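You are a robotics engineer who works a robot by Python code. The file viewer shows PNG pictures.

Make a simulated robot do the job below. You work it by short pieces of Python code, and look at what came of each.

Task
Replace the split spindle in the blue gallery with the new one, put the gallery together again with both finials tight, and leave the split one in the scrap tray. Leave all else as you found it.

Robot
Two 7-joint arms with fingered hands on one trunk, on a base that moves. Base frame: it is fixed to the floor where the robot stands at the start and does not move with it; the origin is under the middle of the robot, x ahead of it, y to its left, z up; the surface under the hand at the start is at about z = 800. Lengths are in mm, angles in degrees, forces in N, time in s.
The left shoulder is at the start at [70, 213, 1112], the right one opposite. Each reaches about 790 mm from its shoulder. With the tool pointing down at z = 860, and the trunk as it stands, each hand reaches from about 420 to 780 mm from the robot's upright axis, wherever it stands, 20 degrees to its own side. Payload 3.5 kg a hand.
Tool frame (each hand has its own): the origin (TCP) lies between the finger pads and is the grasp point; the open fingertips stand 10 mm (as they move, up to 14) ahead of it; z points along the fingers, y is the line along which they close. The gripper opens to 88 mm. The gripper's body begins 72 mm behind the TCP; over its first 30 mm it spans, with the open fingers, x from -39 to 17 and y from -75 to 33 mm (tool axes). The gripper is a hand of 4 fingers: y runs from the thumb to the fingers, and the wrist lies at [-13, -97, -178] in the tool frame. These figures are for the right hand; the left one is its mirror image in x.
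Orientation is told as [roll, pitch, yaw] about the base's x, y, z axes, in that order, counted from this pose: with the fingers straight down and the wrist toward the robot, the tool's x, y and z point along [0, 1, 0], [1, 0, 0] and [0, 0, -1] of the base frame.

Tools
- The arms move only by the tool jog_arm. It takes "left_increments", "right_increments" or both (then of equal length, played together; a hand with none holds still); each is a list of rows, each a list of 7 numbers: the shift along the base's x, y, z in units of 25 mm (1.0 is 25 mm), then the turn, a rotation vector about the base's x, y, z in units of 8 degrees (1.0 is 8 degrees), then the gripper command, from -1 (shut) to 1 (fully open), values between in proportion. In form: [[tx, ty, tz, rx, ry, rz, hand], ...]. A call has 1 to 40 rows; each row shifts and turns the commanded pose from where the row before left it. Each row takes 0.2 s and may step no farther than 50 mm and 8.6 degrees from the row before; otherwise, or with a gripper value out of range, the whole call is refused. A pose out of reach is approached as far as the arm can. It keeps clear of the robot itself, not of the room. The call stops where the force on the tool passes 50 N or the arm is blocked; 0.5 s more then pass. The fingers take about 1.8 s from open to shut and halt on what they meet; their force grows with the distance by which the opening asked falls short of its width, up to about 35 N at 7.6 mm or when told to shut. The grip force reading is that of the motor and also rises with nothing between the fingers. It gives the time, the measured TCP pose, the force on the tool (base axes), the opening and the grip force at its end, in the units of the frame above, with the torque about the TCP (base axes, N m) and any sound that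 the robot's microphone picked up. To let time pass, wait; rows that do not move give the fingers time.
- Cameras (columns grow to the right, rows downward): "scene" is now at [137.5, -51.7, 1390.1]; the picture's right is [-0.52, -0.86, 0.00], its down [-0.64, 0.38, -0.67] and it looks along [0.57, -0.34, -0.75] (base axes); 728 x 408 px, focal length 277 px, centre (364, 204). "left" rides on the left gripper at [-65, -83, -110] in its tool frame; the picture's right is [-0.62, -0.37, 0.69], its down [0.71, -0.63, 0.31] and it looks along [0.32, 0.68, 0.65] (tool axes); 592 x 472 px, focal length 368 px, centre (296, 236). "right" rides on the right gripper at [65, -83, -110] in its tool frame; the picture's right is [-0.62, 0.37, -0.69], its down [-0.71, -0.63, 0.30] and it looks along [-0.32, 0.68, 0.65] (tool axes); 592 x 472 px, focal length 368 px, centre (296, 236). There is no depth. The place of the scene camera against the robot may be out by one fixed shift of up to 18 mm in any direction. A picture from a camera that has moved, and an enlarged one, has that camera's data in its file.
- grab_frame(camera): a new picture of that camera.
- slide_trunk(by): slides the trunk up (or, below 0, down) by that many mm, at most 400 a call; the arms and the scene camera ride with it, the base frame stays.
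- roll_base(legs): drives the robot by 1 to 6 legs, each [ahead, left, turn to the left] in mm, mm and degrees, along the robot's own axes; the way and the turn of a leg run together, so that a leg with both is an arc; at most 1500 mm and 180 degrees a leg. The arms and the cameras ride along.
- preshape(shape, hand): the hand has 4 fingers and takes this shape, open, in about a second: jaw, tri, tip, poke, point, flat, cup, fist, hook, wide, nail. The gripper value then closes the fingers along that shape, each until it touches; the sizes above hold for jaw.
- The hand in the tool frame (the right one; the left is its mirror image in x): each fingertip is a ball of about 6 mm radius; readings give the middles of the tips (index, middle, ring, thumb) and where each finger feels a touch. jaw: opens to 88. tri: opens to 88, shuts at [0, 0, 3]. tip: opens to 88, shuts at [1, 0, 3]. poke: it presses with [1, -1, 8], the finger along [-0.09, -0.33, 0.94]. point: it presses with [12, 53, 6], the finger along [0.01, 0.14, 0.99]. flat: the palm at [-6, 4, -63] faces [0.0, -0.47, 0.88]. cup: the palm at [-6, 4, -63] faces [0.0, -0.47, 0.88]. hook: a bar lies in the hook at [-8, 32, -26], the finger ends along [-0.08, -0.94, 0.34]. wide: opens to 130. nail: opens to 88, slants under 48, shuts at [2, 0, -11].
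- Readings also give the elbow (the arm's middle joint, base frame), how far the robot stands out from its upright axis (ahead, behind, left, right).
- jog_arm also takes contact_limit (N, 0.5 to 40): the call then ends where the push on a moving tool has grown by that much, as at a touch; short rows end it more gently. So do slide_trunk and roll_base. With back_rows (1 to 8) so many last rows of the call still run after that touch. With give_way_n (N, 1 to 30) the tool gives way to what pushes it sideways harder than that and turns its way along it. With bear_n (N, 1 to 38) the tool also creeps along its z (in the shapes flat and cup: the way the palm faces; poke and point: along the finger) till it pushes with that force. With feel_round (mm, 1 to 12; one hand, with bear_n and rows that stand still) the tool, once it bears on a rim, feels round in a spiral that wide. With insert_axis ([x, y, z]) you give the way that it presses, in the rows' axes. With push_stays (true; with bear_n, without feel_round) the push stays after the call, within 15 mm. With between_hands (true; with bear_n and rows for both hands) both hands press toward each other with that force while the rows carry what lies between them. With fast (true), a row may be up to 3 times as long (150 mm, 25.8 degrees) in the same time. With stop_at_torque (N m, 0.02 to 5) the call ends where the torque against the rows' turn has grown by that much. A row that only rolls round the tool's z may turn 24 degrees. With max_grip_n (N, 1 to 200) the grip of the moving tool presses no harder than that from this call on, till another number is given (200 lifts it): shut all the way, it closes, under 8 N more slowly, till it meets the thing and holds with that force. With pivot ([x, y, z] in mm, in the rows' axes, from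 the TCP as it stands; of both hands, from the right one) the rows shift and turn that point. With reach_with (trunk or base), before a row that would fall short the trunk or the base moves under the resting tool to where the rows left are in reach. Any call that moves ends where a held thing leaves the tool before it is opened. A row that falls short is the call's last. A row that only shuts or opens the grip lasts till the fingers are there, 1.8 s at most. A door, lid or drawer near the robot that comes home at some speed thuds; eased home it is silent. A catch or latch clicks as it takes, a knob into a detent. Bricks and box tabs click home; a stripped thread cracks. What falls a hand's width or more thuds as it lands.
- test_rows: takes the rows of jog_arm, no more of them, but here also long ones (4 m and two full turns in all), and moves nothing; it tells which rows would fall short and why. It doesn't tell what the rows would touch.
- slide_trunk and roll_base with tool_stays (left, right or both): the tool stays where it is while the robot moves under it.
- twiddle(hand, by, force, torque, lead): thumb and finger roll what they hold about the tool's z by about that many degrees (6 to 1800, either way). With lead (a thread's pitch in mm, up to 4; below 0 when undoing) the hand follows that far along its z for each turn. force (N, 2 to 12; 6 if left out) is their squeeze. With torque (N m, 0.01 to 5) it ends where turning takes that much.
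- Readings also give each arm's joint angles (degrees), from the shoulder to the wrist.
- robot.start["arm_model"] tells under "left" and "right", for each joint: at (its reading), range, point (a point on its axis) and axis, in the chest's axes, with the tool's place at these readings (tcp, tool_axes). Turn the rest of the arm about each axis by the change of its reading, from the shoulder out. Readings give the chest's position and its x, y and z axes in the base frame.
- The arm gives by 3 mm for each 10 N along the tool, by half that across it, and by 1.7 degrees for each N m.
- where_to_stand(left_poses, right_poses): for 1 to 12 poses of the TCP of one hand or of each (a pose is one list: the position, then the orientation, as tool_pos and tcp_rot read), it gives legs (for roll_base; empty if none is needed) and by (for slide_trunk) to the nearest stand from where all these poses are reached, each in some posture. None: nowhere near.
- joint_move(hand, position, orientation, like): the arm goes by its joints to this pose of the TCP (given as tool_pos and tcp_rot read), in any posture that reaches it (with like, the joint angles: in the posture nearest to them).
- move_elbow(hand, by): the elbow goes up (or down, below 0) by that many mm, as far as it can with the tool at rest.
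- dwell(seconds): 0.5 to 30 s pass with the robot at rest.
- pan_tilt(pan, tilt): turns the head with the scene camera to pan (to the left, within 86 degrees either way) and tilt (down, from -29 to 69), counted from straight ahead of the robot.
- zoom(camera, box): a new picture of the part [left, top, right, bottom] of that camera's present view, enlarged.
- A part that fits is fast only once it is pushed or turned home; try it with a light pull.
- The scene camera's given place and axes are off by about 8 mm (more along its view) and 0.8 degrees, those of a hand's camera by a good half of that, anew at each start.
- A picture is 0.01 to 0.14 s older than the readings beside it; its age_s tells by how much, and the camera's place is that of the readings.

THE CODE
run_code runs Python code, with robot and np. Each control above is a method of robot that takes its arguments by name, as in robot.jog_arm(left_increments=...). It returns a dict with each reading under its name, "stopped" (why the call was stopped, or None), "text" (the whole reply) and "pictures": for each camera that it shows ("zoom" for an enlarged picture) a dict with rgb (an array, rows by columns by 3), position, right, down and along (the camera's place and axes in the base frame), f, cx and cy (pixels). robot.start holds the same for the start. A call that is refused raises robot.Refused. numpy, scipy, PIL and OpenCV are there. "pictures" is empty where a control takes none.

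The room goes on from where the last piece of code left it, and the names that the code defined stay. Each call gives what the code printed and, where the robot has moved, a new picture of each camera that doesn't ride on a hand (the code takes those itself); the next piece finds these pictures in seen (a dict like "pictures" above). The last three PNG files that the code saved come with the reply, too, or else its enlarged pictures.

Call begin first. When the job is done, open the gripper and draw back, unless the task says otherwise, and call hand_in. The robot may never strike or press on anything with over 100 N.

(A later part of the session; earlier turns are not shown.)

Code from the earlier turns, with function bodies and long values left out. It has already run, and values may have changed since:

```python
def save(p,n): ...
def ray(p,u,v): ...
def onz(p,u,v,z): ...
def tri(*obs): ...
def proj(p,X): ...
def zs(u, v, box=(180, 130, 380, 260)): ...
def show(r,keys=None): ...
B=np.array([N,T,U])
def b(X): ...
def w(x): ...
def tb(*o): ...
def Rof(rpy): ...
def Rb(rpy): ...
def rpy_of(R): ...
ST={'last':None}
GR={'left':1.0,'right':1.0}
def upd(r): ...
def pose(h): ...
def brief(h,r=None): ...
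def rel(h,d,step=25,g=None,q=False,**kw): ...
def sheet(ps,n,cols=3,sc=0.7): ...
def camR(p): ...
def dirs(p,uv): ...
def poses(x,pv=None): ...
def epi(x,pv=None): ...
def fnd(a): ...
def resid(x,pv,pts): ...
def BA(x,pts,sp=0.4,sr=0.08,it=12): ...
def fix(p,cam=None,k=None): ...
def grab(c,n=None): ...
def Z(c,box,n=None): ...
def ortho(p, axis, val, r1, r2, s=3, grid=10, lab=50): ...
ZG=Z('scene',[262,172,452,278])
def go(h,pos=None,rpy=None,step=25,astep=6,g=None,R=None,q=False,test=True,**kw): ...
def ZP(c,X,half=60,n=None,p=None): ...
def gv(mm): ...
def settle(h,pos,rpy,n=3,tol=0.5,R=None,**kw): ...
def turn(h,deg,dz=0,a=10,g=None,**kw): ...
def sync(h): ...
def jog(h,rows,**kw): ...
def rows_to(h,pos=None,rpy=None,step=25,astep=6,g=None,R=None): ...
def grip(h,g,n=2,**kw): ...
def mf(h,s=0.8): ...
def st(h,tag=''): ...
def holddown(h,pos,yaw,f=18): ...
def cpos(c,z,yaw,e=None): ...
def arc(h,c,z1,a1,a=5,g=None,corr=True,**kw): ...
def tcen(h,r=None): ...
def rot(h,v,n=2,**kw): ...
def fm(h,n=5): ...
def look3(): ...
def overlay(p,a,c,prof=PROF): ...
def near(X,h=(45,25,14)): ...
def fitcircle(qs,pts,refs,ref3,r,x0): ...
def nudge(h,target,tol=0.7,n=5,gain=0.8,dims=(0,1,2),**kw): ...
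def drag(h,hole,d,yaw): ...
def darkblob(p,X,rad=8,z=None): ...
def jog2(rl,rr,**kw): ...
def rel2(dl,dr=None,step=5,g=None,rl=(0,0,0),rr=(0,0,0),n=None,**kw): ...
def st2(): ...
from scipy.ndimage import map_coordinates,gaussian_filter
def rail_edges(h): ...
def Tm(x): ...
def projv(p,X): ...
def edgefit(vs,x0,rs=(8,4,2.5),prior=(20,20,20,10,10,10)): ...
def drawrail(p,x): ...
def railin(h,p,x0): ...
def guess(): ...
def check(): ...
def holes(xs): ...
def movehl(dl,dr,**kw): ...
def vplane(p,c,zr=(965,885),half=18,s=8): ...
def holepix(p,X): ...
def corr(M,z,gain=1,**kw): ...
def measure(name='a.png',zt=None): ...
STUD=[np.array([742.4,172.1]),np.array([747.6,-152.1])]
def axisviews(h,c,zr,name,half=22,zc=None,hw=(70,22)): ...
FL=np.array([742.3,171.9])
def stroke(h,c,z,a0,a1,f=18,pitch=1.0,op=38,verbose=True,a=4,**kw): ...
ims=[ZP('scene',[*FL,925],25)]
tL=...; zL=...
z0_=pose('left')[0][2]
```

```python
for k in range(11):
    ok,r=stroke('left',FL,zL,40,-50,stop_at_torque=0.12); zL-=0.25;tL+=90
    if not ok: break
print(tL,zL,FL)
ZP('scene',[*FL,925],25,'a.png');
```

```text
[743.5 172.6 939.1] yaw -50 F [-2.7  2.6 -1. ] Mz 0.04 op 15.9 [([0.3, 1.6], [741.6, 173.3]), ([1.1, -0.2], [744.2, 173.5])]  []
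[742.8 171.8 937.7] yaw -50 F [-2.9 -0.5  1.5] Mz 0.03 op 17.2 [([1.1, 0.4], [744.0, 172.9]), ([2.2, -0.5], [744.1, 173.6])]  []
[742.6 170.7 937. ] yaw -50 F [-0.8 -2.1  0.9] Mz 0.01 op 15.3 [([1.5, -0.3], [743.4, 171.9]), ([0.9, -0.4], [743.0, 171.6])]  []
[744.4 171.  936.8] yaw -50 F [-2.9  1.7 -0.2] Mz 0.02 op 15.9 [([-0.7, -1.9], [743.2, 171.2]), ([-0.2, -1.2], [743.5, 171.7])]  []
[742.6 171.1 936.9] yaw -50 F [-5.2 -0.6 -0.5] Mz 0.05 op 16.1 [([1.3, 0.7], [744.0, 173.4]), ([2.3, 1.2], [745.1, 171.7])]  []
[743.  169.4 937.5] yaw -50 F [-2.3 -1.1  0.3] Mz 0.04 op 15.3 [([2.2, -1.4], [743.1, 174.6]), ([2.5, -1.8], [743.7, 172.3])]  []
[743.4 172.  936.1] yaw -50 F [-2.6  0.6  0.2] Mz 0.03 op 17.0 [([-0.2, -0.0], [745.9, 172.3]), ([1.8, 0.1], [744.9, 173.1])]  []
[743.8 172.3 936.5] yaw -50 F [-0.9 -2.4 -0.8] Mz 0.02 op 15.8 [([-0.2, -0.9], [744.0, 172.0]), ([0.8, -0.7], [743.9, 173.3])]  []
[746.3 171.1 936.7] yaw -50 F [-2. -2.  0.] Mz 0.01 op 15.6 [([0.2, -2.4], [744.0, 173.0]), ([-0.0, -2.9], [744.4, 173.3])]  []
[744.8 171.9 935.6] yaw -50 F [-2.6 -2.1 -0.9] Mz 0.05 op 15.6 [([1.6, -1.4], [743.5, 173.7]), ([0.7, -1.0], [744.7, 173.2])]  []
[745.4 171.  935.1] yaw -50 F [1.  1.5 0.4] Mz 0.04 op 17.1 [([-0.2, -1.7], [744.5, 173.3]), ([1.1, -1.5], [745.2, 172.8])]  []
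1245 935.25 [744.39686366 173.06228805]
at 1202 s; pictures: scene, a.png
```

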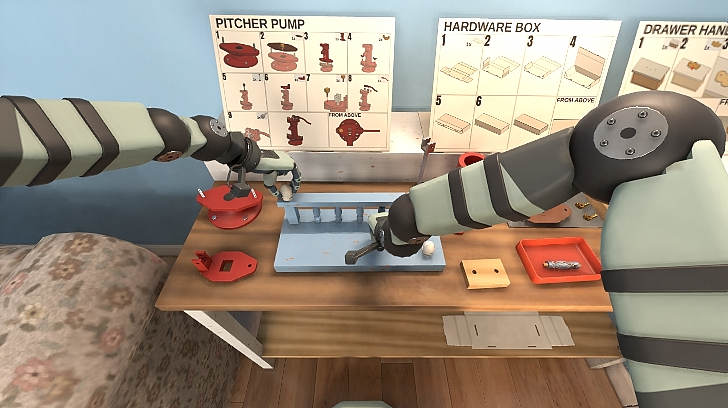

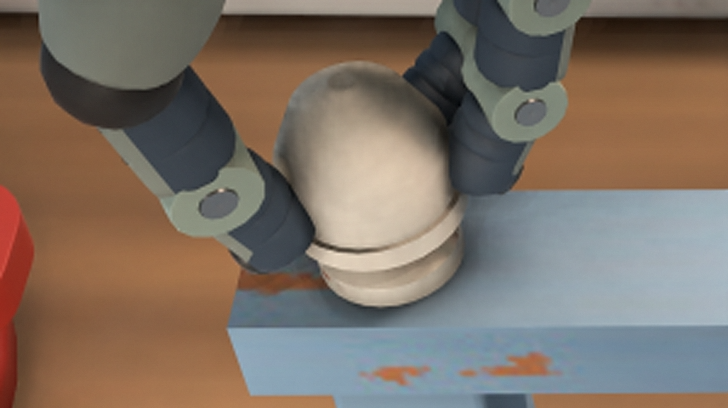

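```python
ims=[]
for k in range(5):
    ok,r=stroke('left',FL,max(zL,934.8),40,-50,f=22,a=2.5,stop_at_torque=0.12); zL-=0.25;tL+=40-rpy_of(B@pose('left')[1])[2]
    ims.append(ZP('scene',[*FL,925],25))
    if not ok or r['left_moment'][2]>0.1: break
print(tL,fm('left',6)); print(r['stopped'])
sheet(ims,'a.png',cols=2,sc=0.85)
```

```text
[744.6 172.7 934.6] yaw -50 F [-0.2  0.5  0.4] Mz 0.02 op 15.0 [([1.5, 0.9], [744.3, 174.2]), ([0.6, 0.4], [745.3, 172.7])]  []
[745.3 172.8 936. ] yaw -50 F [ 4.1 -0.3  0.6] Mz 0.04 op 15.9 [([-0.9, -1.7], [746.2, 172.0]), ([0.1, -1.0], [744.7, 173.6])]  []
[745.8 172.1 935.8] yaw -23 F [-1.  -0.2 -0.1] Mz 0.11 op 14.9 [([0.3, -2.1], [743.7, 173.7]), ([0.6, -1.3], [744.8, 173.1])] stopped in row 26 (left hand): the torque grew by the amount asked; the commanded pose is  []
1487.6999999999998 (array([-0.61,  0.14,  0.12]), array([-0.005, -0.033,  0.138]))
stopped in row 26 (left hand): the torque grew by the amount asked; the commanded pose is now the measured one
at 1248 s; pictures: scene, a.png
```

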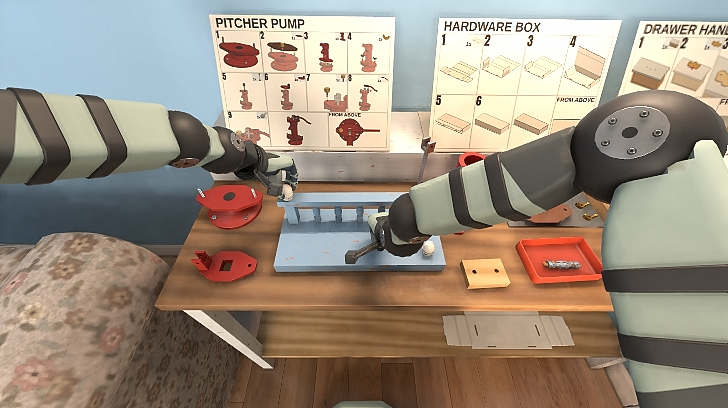

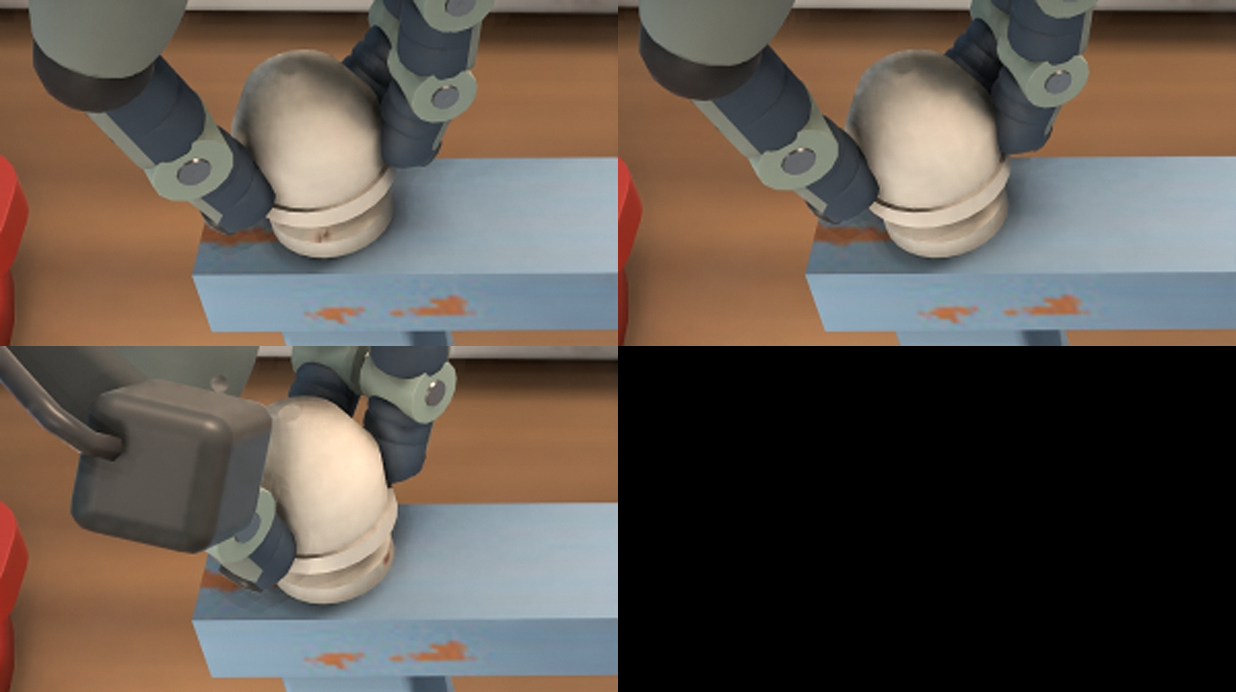

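```python
ims=[ZP('left',[*FL,922],55)]
for k in range(4):
    y=rpy_of(B@pose('left')[1])[2]
    r=rot('left',[0,0,-3],n=3); F_,M_=fm('left',5); print(round(rpy_of(B@pose('left')[1])[2],1),F_,M_,tcen('left'),[l for l in r['text'].split('\n') if l.startswith('heard')])
    ims.append(ZP('left',[*FL,922],55))
    if M_[2]>0.24 or np.linalg.norm(F_)>8: break
sheet(ims,'a.png',cols=3,sc=0.7); ZP('scene',[*FL,925],25,'b.png');
```

```text
-26.2 [-2.59  0.26  0.19] [-0.004 -0.017  0.144] (array([ 2.09906745, -1.5340375 ]), array([745.52082526, 174.61842418])) []
-29.1 [-2.49 -0.8  -0.1 ] [-0.022 -0.031  0.164] (array([ 0.76461583, -1.43498372]), array([745.23719893, 173.66376503])) []
-32.2 [-0.39 -2.52 -0.02] [-0.044 -0.022  0.172] (array([ 0.49949609, -1.34723082]), array([745.07800533, 173.30924389])) []
-35.2 [-0.14 -1.97  0.12] [-0.017 -0.006  0.174] (array([-0.13316671, -1.58341705]), array([744.47382748, 172.9367675 ])) []
at 1262 s; pictures: scene, a.png, b.png
```

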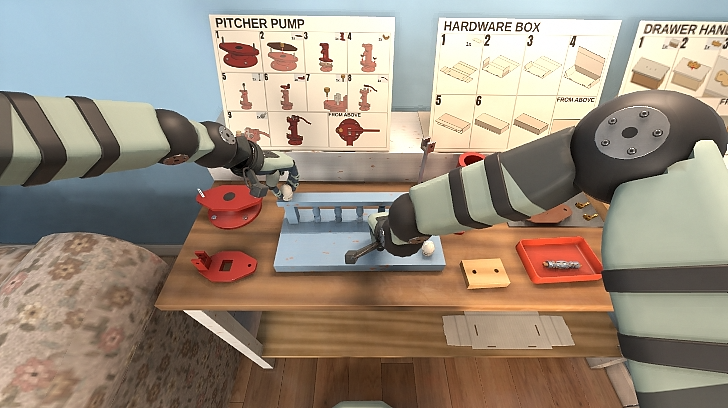

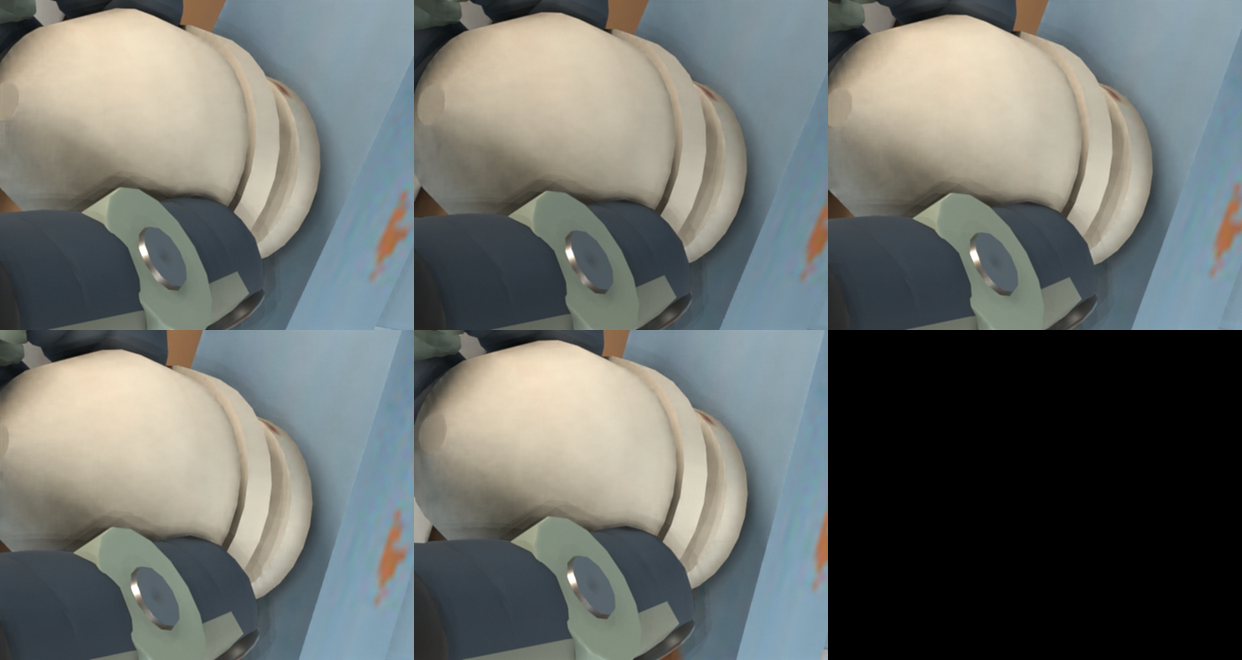

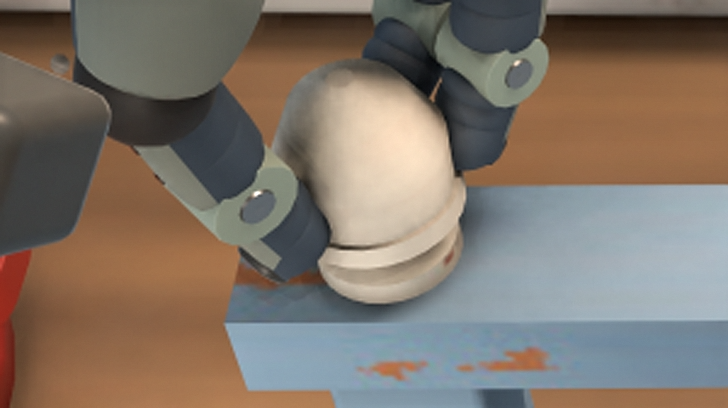

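```python
def markangle(p,c,r=11,z=916.3):
    an=np.radians(np.arange(-20,100,0.5));best=[]
    for zz_ in np.arange(z-2.5,z+2.6,0.5):
        X=np.c_[c[0]-r*np.cos(an),c[1]-r*np.sin(an),np.full(len(an),zz_)];u=projv(p,X)-.5
        col=np.stack([map_coordinates(p['rgb'][...,k].astype(float),[u[:,1],u[:,0]],order=1) for k in range(3)],1)
        red=gaussian_filter((col[:,0]-col[:,1])/col[:,0],3);k=np.argmax(red);best.append((round(red[k],2),np.degrees(an[k]).round(1),zz_))
    return max(best)
print('start',markangle(ZG,[746,179.6]))
print('now',markangle(ZP('scene',[*FL,925],25),[744.3,172.6]))
for k in range(6):
    r=rot('left',[0,0,-4],n=4); F_,M_=fm('left',5); print(round(rpy_of(B@pose('left')[1])[2],1),F_,M_,tcen('left')[0].round(1),markangle(ZP('scene',[*FL,925],25),[744.3,172.6]),[l for l in r['text'].split('\n') if l.startswith('heard')])
    if M_[2]>0.25 or np.linalg.norm(F_)>7: break
ZP('scene',[*FL,925],25,'b.png');
```

```text
start (np.float64(0.32), np.float64(29.0), np.float64(916.8))
now (np.float64(0.37), np.float64(70.5), np.float64(917.8))
-39.3 [-2.79 -2.3   0.37] [-0.013 -0.017  0.142] [ 1.1 -1.1] (np.float64(0.35), np.float64(68.0), np.float64(917.8)) []
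Traceback (most recent call last):
  File "code101", line 12, in <module>
    r=rot('left',[0,0,-4],n=4); F_,M_=fm('left',5); print(round(rpy_of(B@pose('left')[1])[2],1),F_,M_,tcen('left')[0].round(1),markangle(ZP('scene',[*FL,925],25),[744.3,172.6]),[l for l in r['text'].split('\n') if l.startswith('heard')])
                                                                                                      ~~~~~~~~~~~~^^^
TypeError: 'NoneType' object is not subscriptable
at 1269 s; pictures: scene, 1230_zoom.png, 1238_zoom.png
```

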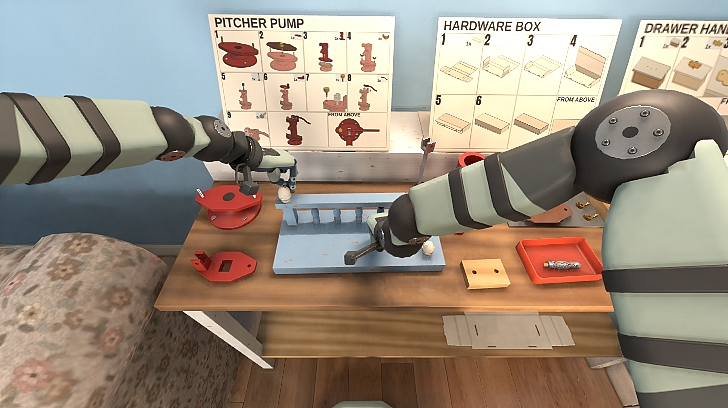

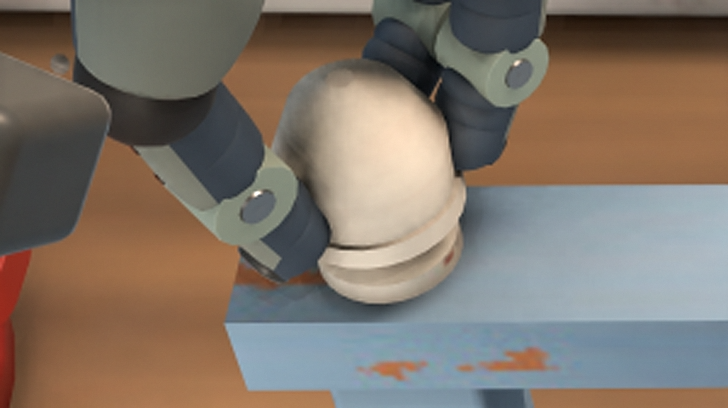

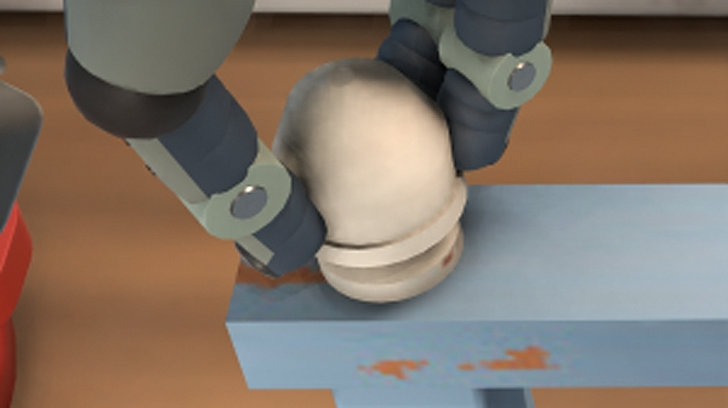

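```python
print(r['text']); st('left'); st('right')
ZP('scene',[*FL,925],35,'b.png'); grab('left','a.png'); Z('scene',[262,172,452,278],'c.png');
```

```text
clock: 1266.8
left_tool_pos: [769.3, 9.0, 935.2]
left_tcp_rot: [-0.2, -0.2, -55.6]
left_ft_force: [6.7, -4.7, -0.3]
left_moment: [-0.05, 0.06, -0.01]
left_opening: 12.3
left_grasp_force: 21.6
left_shape: tri
left_fingertips: [[-6.6, 10.3, 3.2], [9.3, 7.1, 1.4], [21.1, -2.3, -55.1], [13.0, -2.8, -3.3]]
left_touch: [[-6.1, 7.4, 2.8], [7.0, 4.1, 1.3], -, [10.1, -2.6, -2.6]]
left_joint angles: [132.0, 26.4, 22.9, 92.3, 5.1, -19.5, -57.1]
left_elbow: [514.5, 231.3, 1273.5]
right_tool_pos: [652.3, -168.2, 836.3]
right_tcp_rot: [0.7, -0.5, -2.4]
right_ft_force: [-4.1, 1.8, 21.2]
right_still pressing with: 18
right_moment: [0.08, -0.07, 0.01]
right_opening: 0.0
right_grasp_force: 0.2
right_shape: poke
right_fingertips: [[2.0, 1.0, 3.1], [-8.0, -2.3, -38.7], [-21.3, -5.5, -47.3], [5.2, -1.8, -33.1]]
right_touch: [[4.5, 4.3, 9.8], -, -, -]
right_joint angles: [119.5, 4.2, 42.3, 108.6, 38.2, 22.1, -0.9]
right_elbow: [451.5, -315.1, 1240.1]
left joints allow a turn about the tool's z of: [90.0, -130.0]
trunk travel left (down, up): [-677.0, 163.0]
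robot x, y, heading: [166.5, -35.3, -11.8]
stands out: [629.0, 265.0, 408.0, 283.0]
chest position: [167.0, -34.2, 1113.2]
chest axes: [[0.9781, -0.2079, -0.0015], [0.2079, 0.9781, -0.0008], [0.0017, 0.0004, 1.0]]
head pan, tilt: [0.1, 50.0]
 [749.9 169.6 937.6] yaw -43.5 F [ 8.7 -7.1 -0.1] Mz 0.11 op 0.3 gf 22.2 touch [[-8.0, -0.1, 3.4], None, None, None] 
 [673.  -24.7 837.2] yaw 10.1 F [-4.4  2.7 19.7] Mz 0.02 op 0.0 gf 0.1 touch [[4.3, 2.8, 9.3], None, None, None]
at 1269 s; pictures: b.png, a.png, c.png
```

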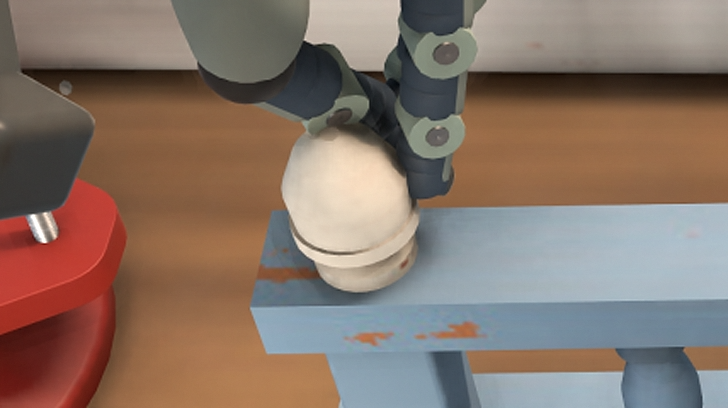

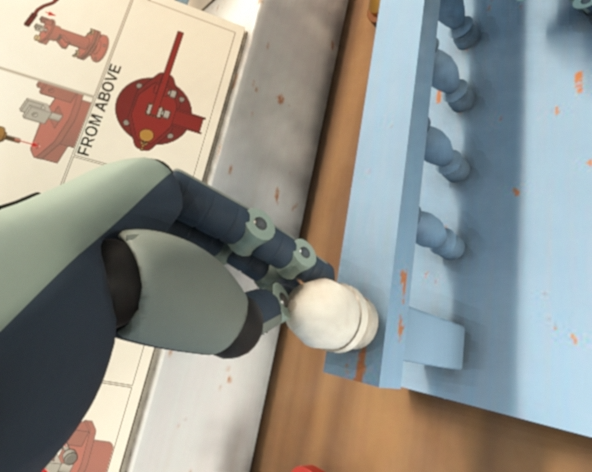

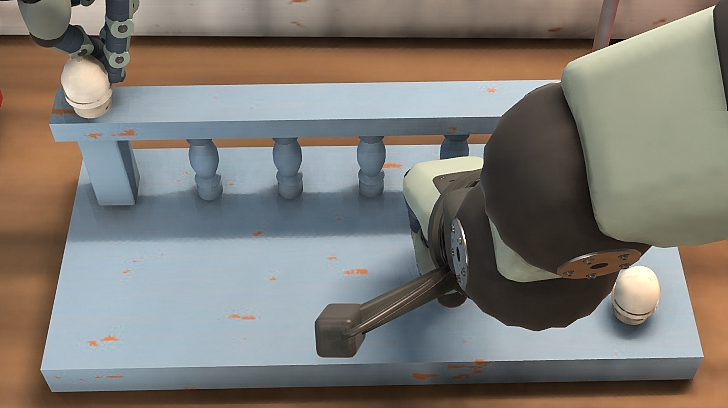

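```python
sync('left')
r=rel('left',[9,-7,0],step=2,q=True); st('left')
r=rel('left',[0,0,45],step=6,q=True); st('left')
grip('left',gv(42)); go('left',[690,225,985],[0,0,-10],q=True); upd(robot.dwell(seconds=0.6)); st('right')
zz=Z('scene',[262,172,452,278],'a.png'); zl=ZP('left',[742,174,925],70,'c.png')
sheet([ortho(zz,'z',914,(230,-190),(780,710)),ortho(zl,'z',914,(230,-190),(780,710))],'b.png',cols=1,sc=1)
```

```text
left pos [756.4 160.4 933.8] rpy [ -0.2   0.  -43.6] F [ 0.8 -2.7 -2.1] M [-0.03 -0.03  0.04] open 0.3 gf 22.1 stop stopped in row 6 (left hand): the held thing left the tool; the commanded pose is now the measured one
   > left_touch: [[-4.3, -9.1, 0.1], -, -, -]
   > right_still pressing with: 18
   > right_touch: [[4.5, 3.8, 8.9], -, -, -]
   > stopped in row 6 (left hand): the held thing left the tool; the commanded pose is now the measured one
 [756.4 160.4 933.8] yaw -43.6 F [ 0.8 -2.7 -2.1] Mz 0.04 op 0.3 gf 22.1 touch [[-4.3, -9.1, 0.1], None, None, None] stopped in row 6 (left hand): the held thing left the tool; the commanded pose is now the measured one
 [753.7 162.7 980.5] yaw -43.6 F [ 0.3  0.7 -0.2] Mz 0.02 op 0.3 gf 21.7 touch None 
 [672.7 -24.8 837.3] yaw 10.0 F [-3.4  1.1 19.3] Mz 0.0 op 0.0 gf 0.1 touch [[4.1, 3.7, 9.3], None, None, None]
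at 1278 s; pictures: scene, a.png, c.png, b.png
```

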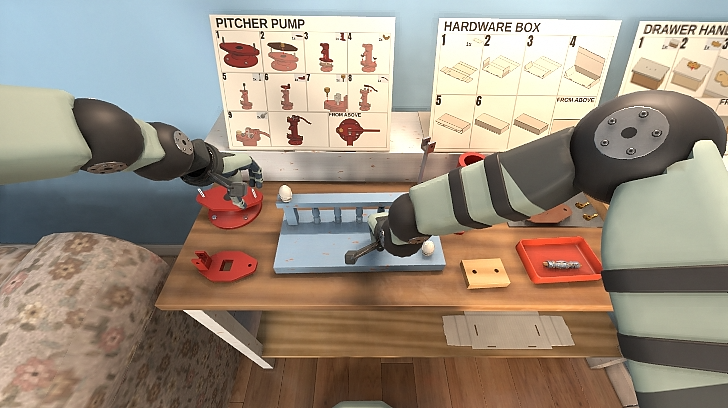

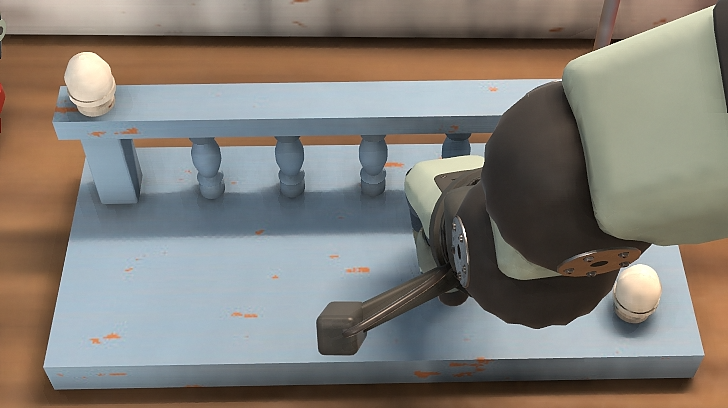

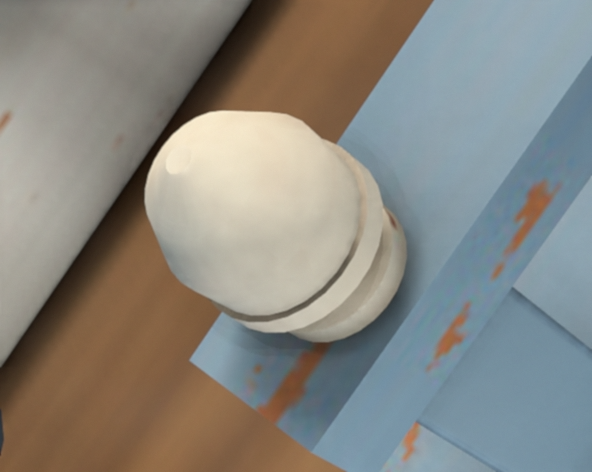

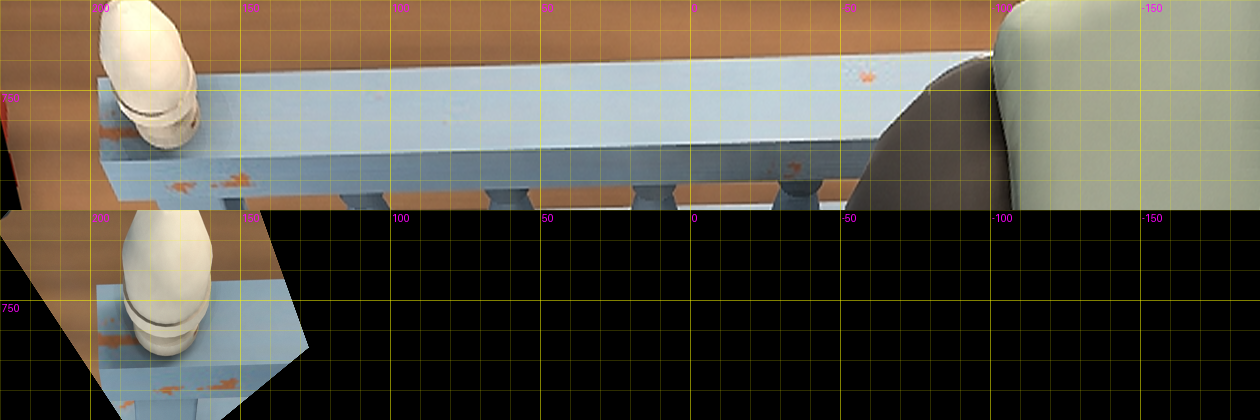

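```python
FL=np.array([741.5,174.5]); print(markangle(ZP('scene',[*FL,925],25),FL))
go('left',cpos(FL,975,-15),[0,0,-15],q=True)
go('left',cpos(FL,934,-15),[0,0,-15],step=5,contact_limit=3,q=True)
grip('left',-1,n=5,max_grip_n=25); st('left'); print(fm('left',5),tcen('left'))
def tstep(h,d,c=None,n=5):
    r=rot(h,[0,0,d],n=max(2,int(abs(d)))); F_,M_=fm(h,n); t=ST['last'].get(h+'_touch'); tc=tcen(h)
    print(round(rpy_of(B@pose(h)[1])[2],1),'F',F_,'Mz',M_[2],'thumb',t and t[3],'cen',tc and tc[0].round(1),'op',ST['last'][h+'_opening'],[l for l in r['text'].split('\n') if l.startswith('heard')], markangle(ZP('scene',[*c,925],25),c)[:2] if c is not None else '')
    return F_,M_,t
for k in range(3): tstep('left',3,FL)
```

```text
(np.float64(0.36), np.float64(62.5), np.float64(916.3))
 [740.  173.2 933.3] yaw -15.0 F [-0.6 -0.6  0. ] Mz 0.01 op 16.1 gf 25.2 touch [[-6.0, 10.2, 3.0], [7.0, 11.3, 1.9], None, [-0.8, -13.0, 1.3]] 
(array([-3.35, -2.61,  0.14]), array([-0.024,  0.007, -0.012])) (array([ 1.93522151, -0.03062957]), array([740.45319196, 174.68285515]))
-12.1 F [-4.53 -3.34  0.11] Mz -0.038 thumb [1.3, -13.0, 2.0] cen [ 2.6 -0.5] op 14.9 [] (np.float64(0.35), np.float64(62.5))
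-9.7 F [-3.94 -4.24  0.05] Mz -0.088 thumb [0.6, -13.0, 2.8] cen [ 2.6 -0.4] op 15.5 [] (np.float64(0.36), np.float64(62.5))
-6.2 F [-1.09 -3.82  0.08] Mz -0.072 thumb [0.5, -12.3, 2.2] cen [2.9 0.5] op 13.8 [] (np.float64(0.35), np.float64(65.0))
at 1297 s; pictures: scene, 1279_zoom.png, 1287_zoom.png, 1295_zoom.png
```

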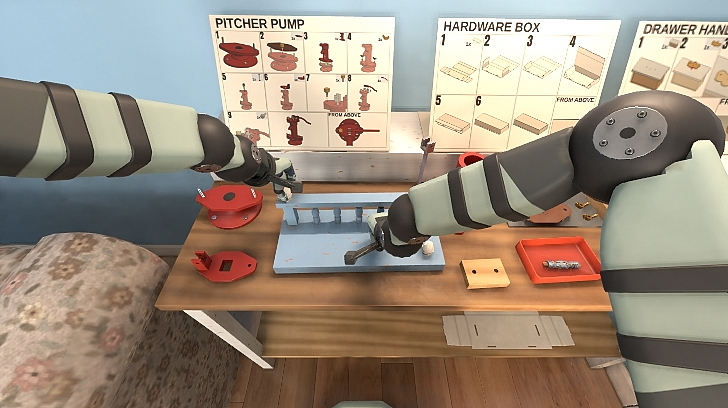

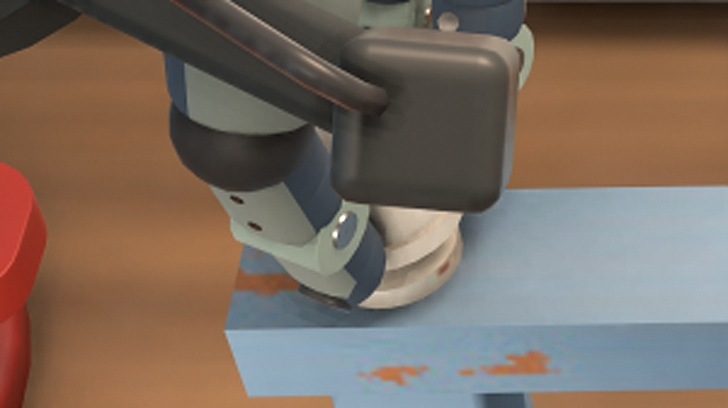

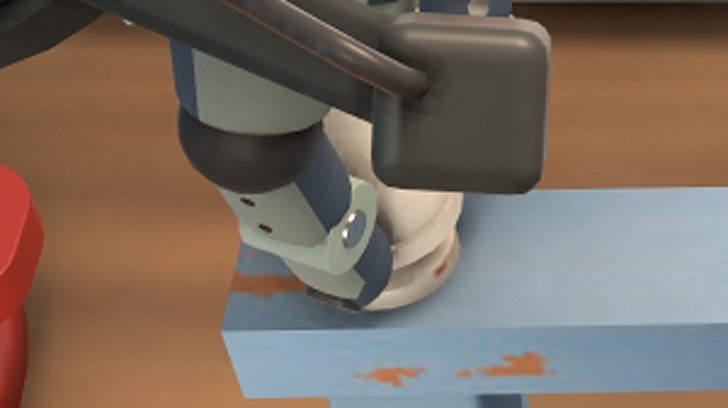

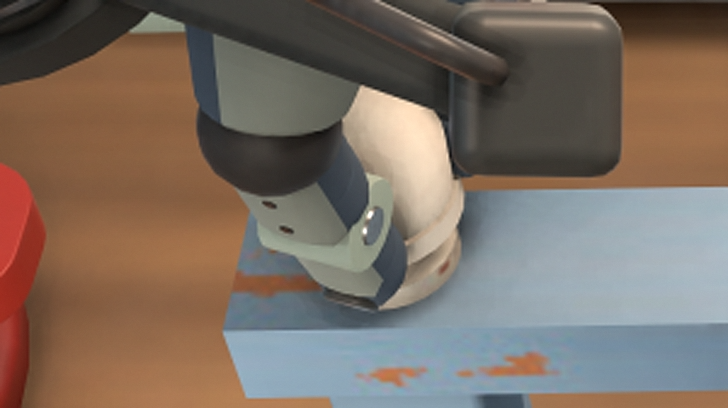

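```python
def tighten(h,c,goal=0.2,maxn=16,mark=True):
    best=0
    for k in range(maxn):
        F_,M_,t=tstep(h,-3 if best<0.13 else -2,c if mark else None,n=4)
        if M_[2]>=goal: print('goal');break
        if not t or t[3] is None or abs(t[3][0])>3.5 or np.linalg.norm(F_)>8 or M_[2]<best-0.04: print('slip?');break
        best=max(best,M_[2])
    grip(h,gv(40),n=2); st(h)
grip('left',-1,n=2,max_grip_n=28)
tighten('left',FL)
print(markangle(ZP('scene',[*FL,925],25,'a.png'),FL))
```

```text
-9.4 F [ 3.63 -9.85 -0.05] Mz -0.05 thumb [-6.2, -1.2, 1.2] cen None op 4.8 [] (np.float64(0.34), np.float64(60.5))
slip?
 [744.  170.  935.4] yaw -9.3 F [ 3.8 -3.  -0.4] Mz 0.02 op 42.6 gf 0.1 touch None 
(np.float64(0.34), np.float64(40.5), np.float64(914.3))
at 1303 s; pictures: scene, a.png
```

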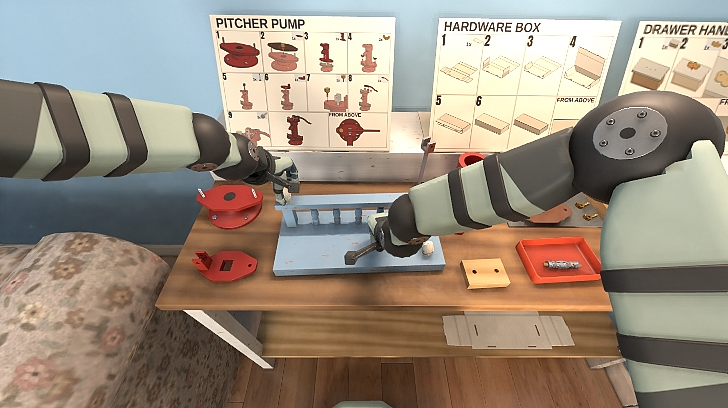

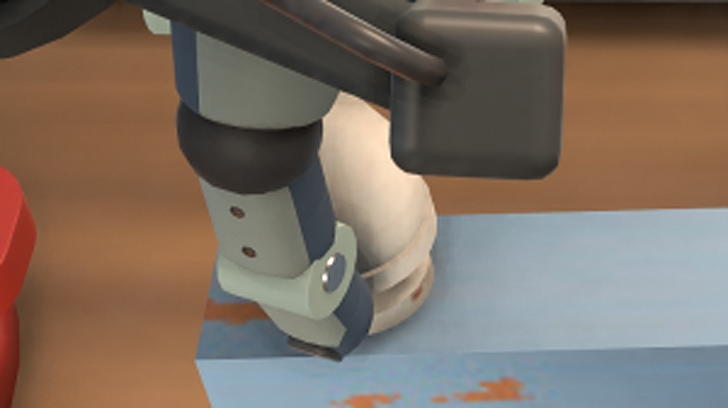

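```python
print(mf('left')); sync('left')
rel('left',[0,0,45],step=5,q=True,contact_limit=4); st('left')
go('left',[690,225,985],[0,0,-10],q=True); upd(robot.dwell(seconds=0.6)); st('right')
zz=Z('scene',[262,172,452,278],'a.png'); zl=ZP('left',[738,178,925],70,'c.png')
sheet([ortho(zz,'z',914,(230,-190),(780,710)),ortho(zl,'z',914,(230,-190),(780,710))],'b.png',cols=1,sc=1)
```

```text
[-0.13  0.09 -0.24]
 [744.2 174.4 980.6] yaw -8.9 F [ 0.3 -0.1 -0.2] Mz 0.0 op 40.3 gf 0.0 touch None 
 [671.5 -23.7 836.6] yaw 10.1 F [-4.4  2.4 20.6] Mz 0.04 op 0.0 gf 0.1 touch [[4.0, 1.7, 8.0], None, None, None]
at 1307 s; pictures: scene, a.png, c.png, b.png
```

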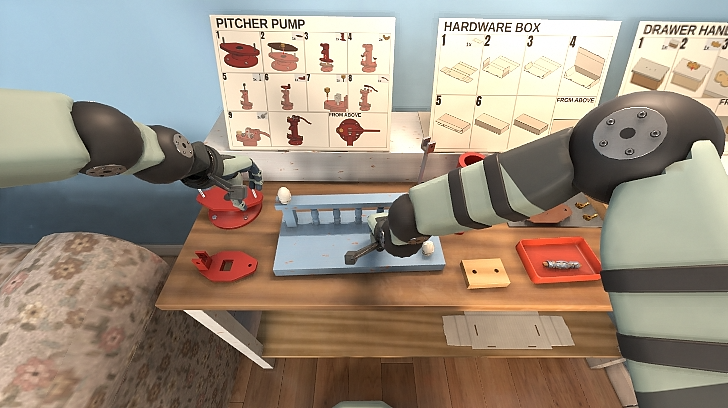

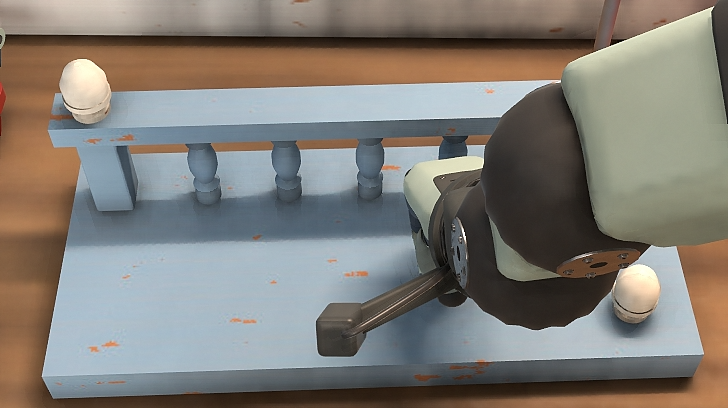

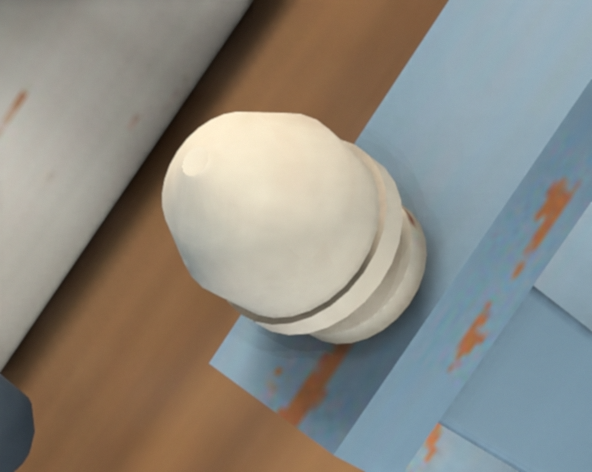

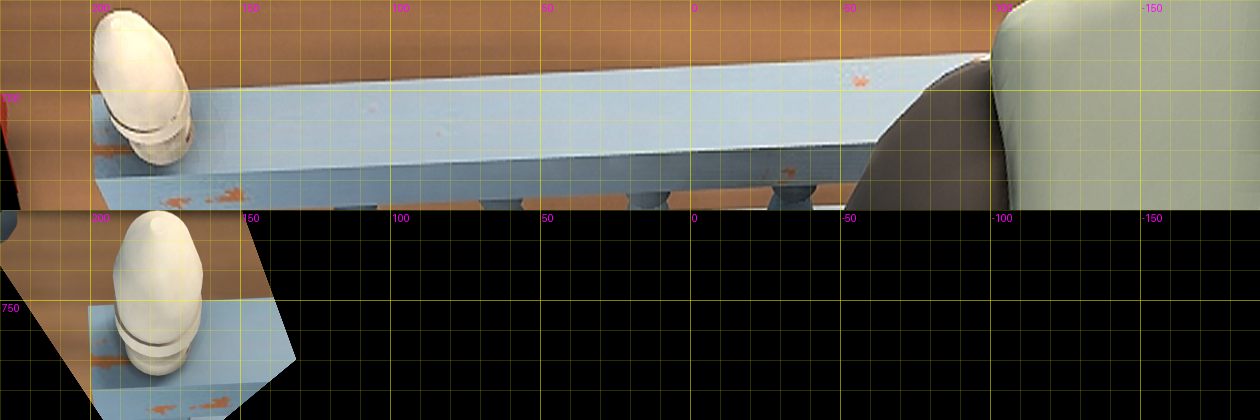

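```python
FL=np.array([735.7,177.0]); print(markangle(ZP('scene',[*FL,925],25),FL))
def centre_grip(h,c,z,yaw,f=21):
    for k in range(4):
        nudge(h,cpos(c,z,yaw),tol=1.0,n=3)
        grip(h,-1,n=4,max_grip_n=10); tc=tcen(h); print('  cen',tc and tc[0].round(1))
        if tc and abs(tc[0][0])<1.3: break
        if tc: c+=0.6*(tc[1]-c)
        grip(h,gv(38),n=1)
    grip(h,-1,n=2,max_grip_n=f); st(h)
def final_turn(h,deg,tq):
    n=int(deg/1.5)
    r=jog(h,[[0,0,0,0,0,-1.5/8,-1]]*n,stop_at_torque=tq,contact_limit=7); st(h); print([l for l in r['text'].split('\n') if l.startswith('heard')])
    grip(h,gv(42),n=2)
go('left',cpos(FL,975,-15),[0,0,-15],q=True)
go('left',cpos(FL,935,-15),[0,0,-15],step=5,contact_limit=3,q=True)
centre_grip('left',FL,935,-15)
final_turn('left',27,0.16)
print(FL,markangle(ZP('scene',[*FL,925],25,'a.png'),FL))
```

```text
(np.float64(0.35), np.float64(69.0), np.float64(916.3))
  nudge [736.3 177.2 934.8]
  nudge [735.9 176.6 934.6]
  nudge [738.6 176.9 934.4]
  cen [ 1.  -2.3]
 [738.6 176.5 934.5] yaw -14.8 F [ 0.9 -0.8  0. ] Mz -0.02 op 14.9 gf 15.2 touch [[-6.0, 8.5, 3.7], [6.6, 8.7, 3.1], None, [0.1, -15.8, 1.6]] 
 [738.2 176.4 934.3] yaw -27.7 F [ 1.5 -0.9  2. ] Mz 0.15 op 13.7 gf 20.9 touch [[-5.0, 8.8, 4.2], [5.9, 8.6, 2.8], None, [-0.8, -14.0, 1.3]] stopped in row 10 (left hand): the torque grew by the amount asked; the commanded pose is now the measured one
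[]
[735.7 177. ] (np.float64(0.36), np.float64(69.0), np.float64(916.3))
at 1321 s; pictures: scene, a.png
```

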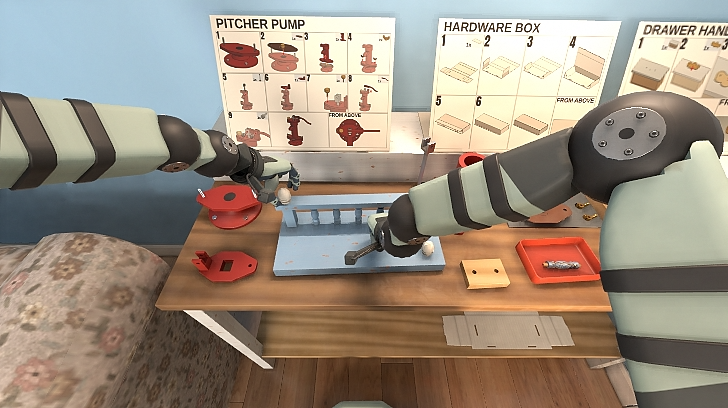

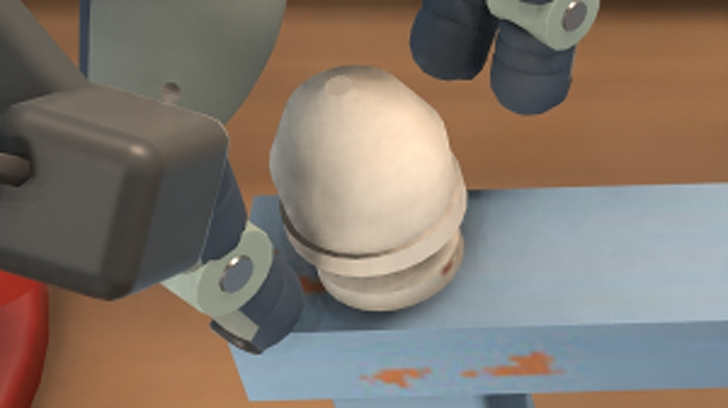

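```python
sync('left'); rel('left',[0,0,50],step=6,q=True,contact_limit=4)
go('left',[670,150,985],[0,0,-10],q=True)
sync('right'); rel('right',[0,0,30],step=6,q=True)
go('right',[650,-120,960],[0,0,10],q=True)
upd(robot.preshape(shape='tri',hand='right')); GR['right']=1; grip('right',gv(42))
go('right',[620,-210,985],[0,0,20],q=True)
go('left',[660,70,960],[0,0,-10],q=True)
upd(robot.preshape(shape='poke',hand='left')); GR['left']=1; grip('left',1,n=3)
holddown('left',[675,30],-10)
upd(robot.dwell(seconds=0.6))
zz=Z('scene',[380,180,460,270],'a.png'); pr=grab('right')
sheet([ortho(q,'z',926,(-130,-170),(770,730),s=8,grid=5,lab=10) for q in (zz,ZP('right',[749,-148,920],50))]+[ortho(q,'z',866,(-125,-165),(675,635),s=8,grid=5,lab=10) for q in (zz,ZP('right',[655,-142,850],60))],'b.png',cols=4,sc=1)
```

```text
left pos [676.1  28.8 837.5] rpy [  0.   -0.3 -10. ] F [0.3 0.1 2.2] M [ 0.02 -0.02  0.02] open 0.2 gf 0.1 stop stopped in row 6 (left hand): the force on the tool changed by as much as was asked; the commanded pose now lies on the row's line, as far along as the tool got
   > left_touch: [[-4.0, 2.7, 8.6], -, -, -]
   > stopped in row 6 (left hand): the force on the tool changed by as much as was asked; the commanded pose now lies on the row's line, as far along as the tool got
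hold [675.4  29.8 835.8] yaw -10.1 F [ 3.8 -0.9 14.3] Mz 0.02 op 0.2 gf 0.1 touch [[-5.5, 1.6, 7.8], None, None, None]
at 1344 s; pictures: scene, a.png, b.png
```

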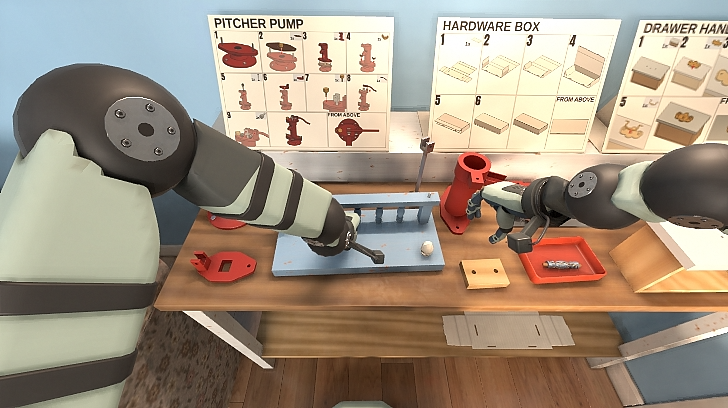

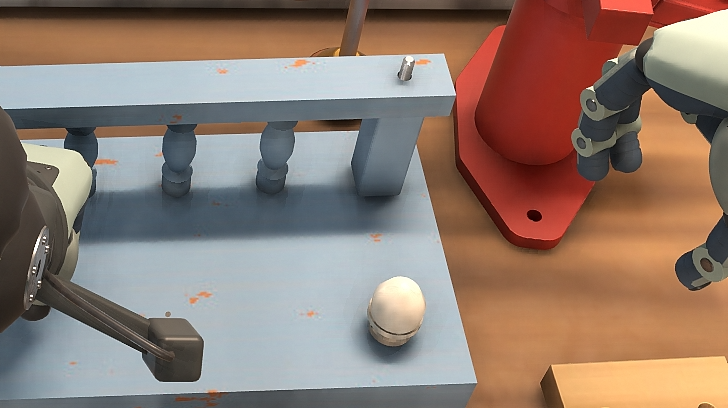

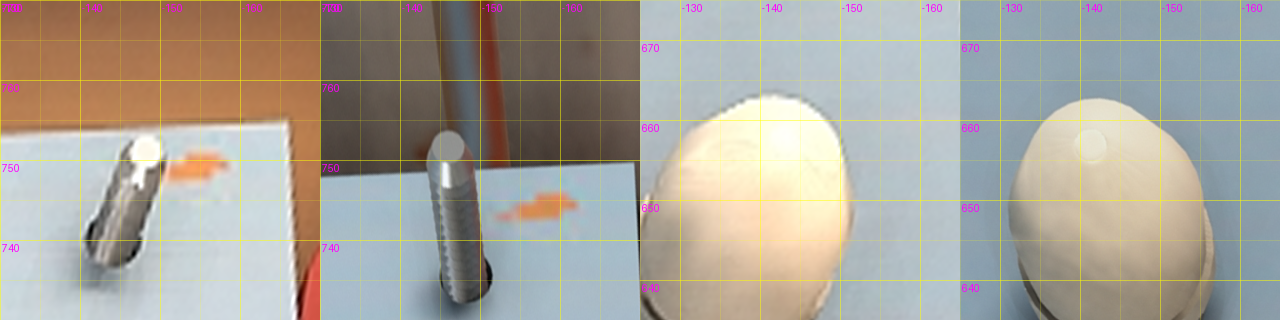

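```python
F2=np.array([656.5,-141.8]); STUD[1]=np.array([751.3,-147.3])
go('right',cpos(F2,930,20),[0,0,20],q=True)
go('right',cpos(F2,885,20,1),[0,0,20],step=12,q=True)
go('right',cpos(F2,849,20,1),[0,0,20],step=6,contact_limit=3,q=True); st('right')
grip('right',-1,n=5,max_grip_n=15); st('right'); print(tcen('right')); zg=pose('right')[0][2]; print('foot below TCP',zg-828)
r=rel('right',[0,0,20],step=5,q=True); st('right')
go('right',[665,-140,960],[0,0,40],step=12,q=True); st('right')
go('right',[700,-145,962],[0,0,70],step=12,q=True)
go('right',cpos(STUD[1],960,70,1),[0,0,70],step=8,contact_limit=3,q=True)
go('right',cpos(STUD[1],936+zg-828,70,1),[0,0,70],step=3,q=True); mf('right'); st('right'); print(tcen('right'))
Es=axisviews('right',STUD[1],(985,900),'a.png',hw=(100,24)); grab('right','b.png');
```

```text
[ 660.6 -141.9  850. ] yaw 19.9 F [0.1 0.3 0. ] Mz 0.01 op 41.4 gf 0.1 touch None 
 [ 660.5 -141.9  850. ] yaw 19.9 F [ 0.   0.1 -0. ] Mz -0.02 op 15.9 gf 14.8 touch [[7.1, 9.7, 2.9], [-6.5, 9.4, 3.3], None, [-0.1, -13.5, 2.5]] 
(array([ 0.48324559, -0.88351633]), array([ 659.47484033, -141.68526191]))
foot below TCP 22.0
 [ 659.7 -141.6  869.8] yaw 19.9 F [-0.8 -0.8  0.4] Mz -0.03 op 15.4 gf 15.0 touch [[6.0, 10.1, 3.6], [-6.1, 10.2, 2.4], None, [0.2, -13.4, 1.4]] 
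 [ 665.8 -139.   960.3] yaw 40.0 F [-0.2 -0.4  0.3] Mz -0.01 op 15.9 gf 15.2 touch [[6.7, 9.6, 2.5], [-6.3, 9.9, 3.4], None, [0.1, -13.4, 2.2]] 
 [ 751.1 -146.3  957.9] yaw 69.9 F [ 0.2 -0.3  0. ] Mz 0.02 op 16.1 gf 14.5 touch [[6.5, 9.4, 3.2], [-6.9, 10.4, 3.4], None, [0.0, -13.5, 1.8]] 
(array([-0.84754977, -0.70141134]), array([ 751.65990175, -147.20360933]))
picture-right directions [[0.52, -0.85], [-0.35, -0.94]]
at 1361 s; pictures: scene, a.png, b.png
```

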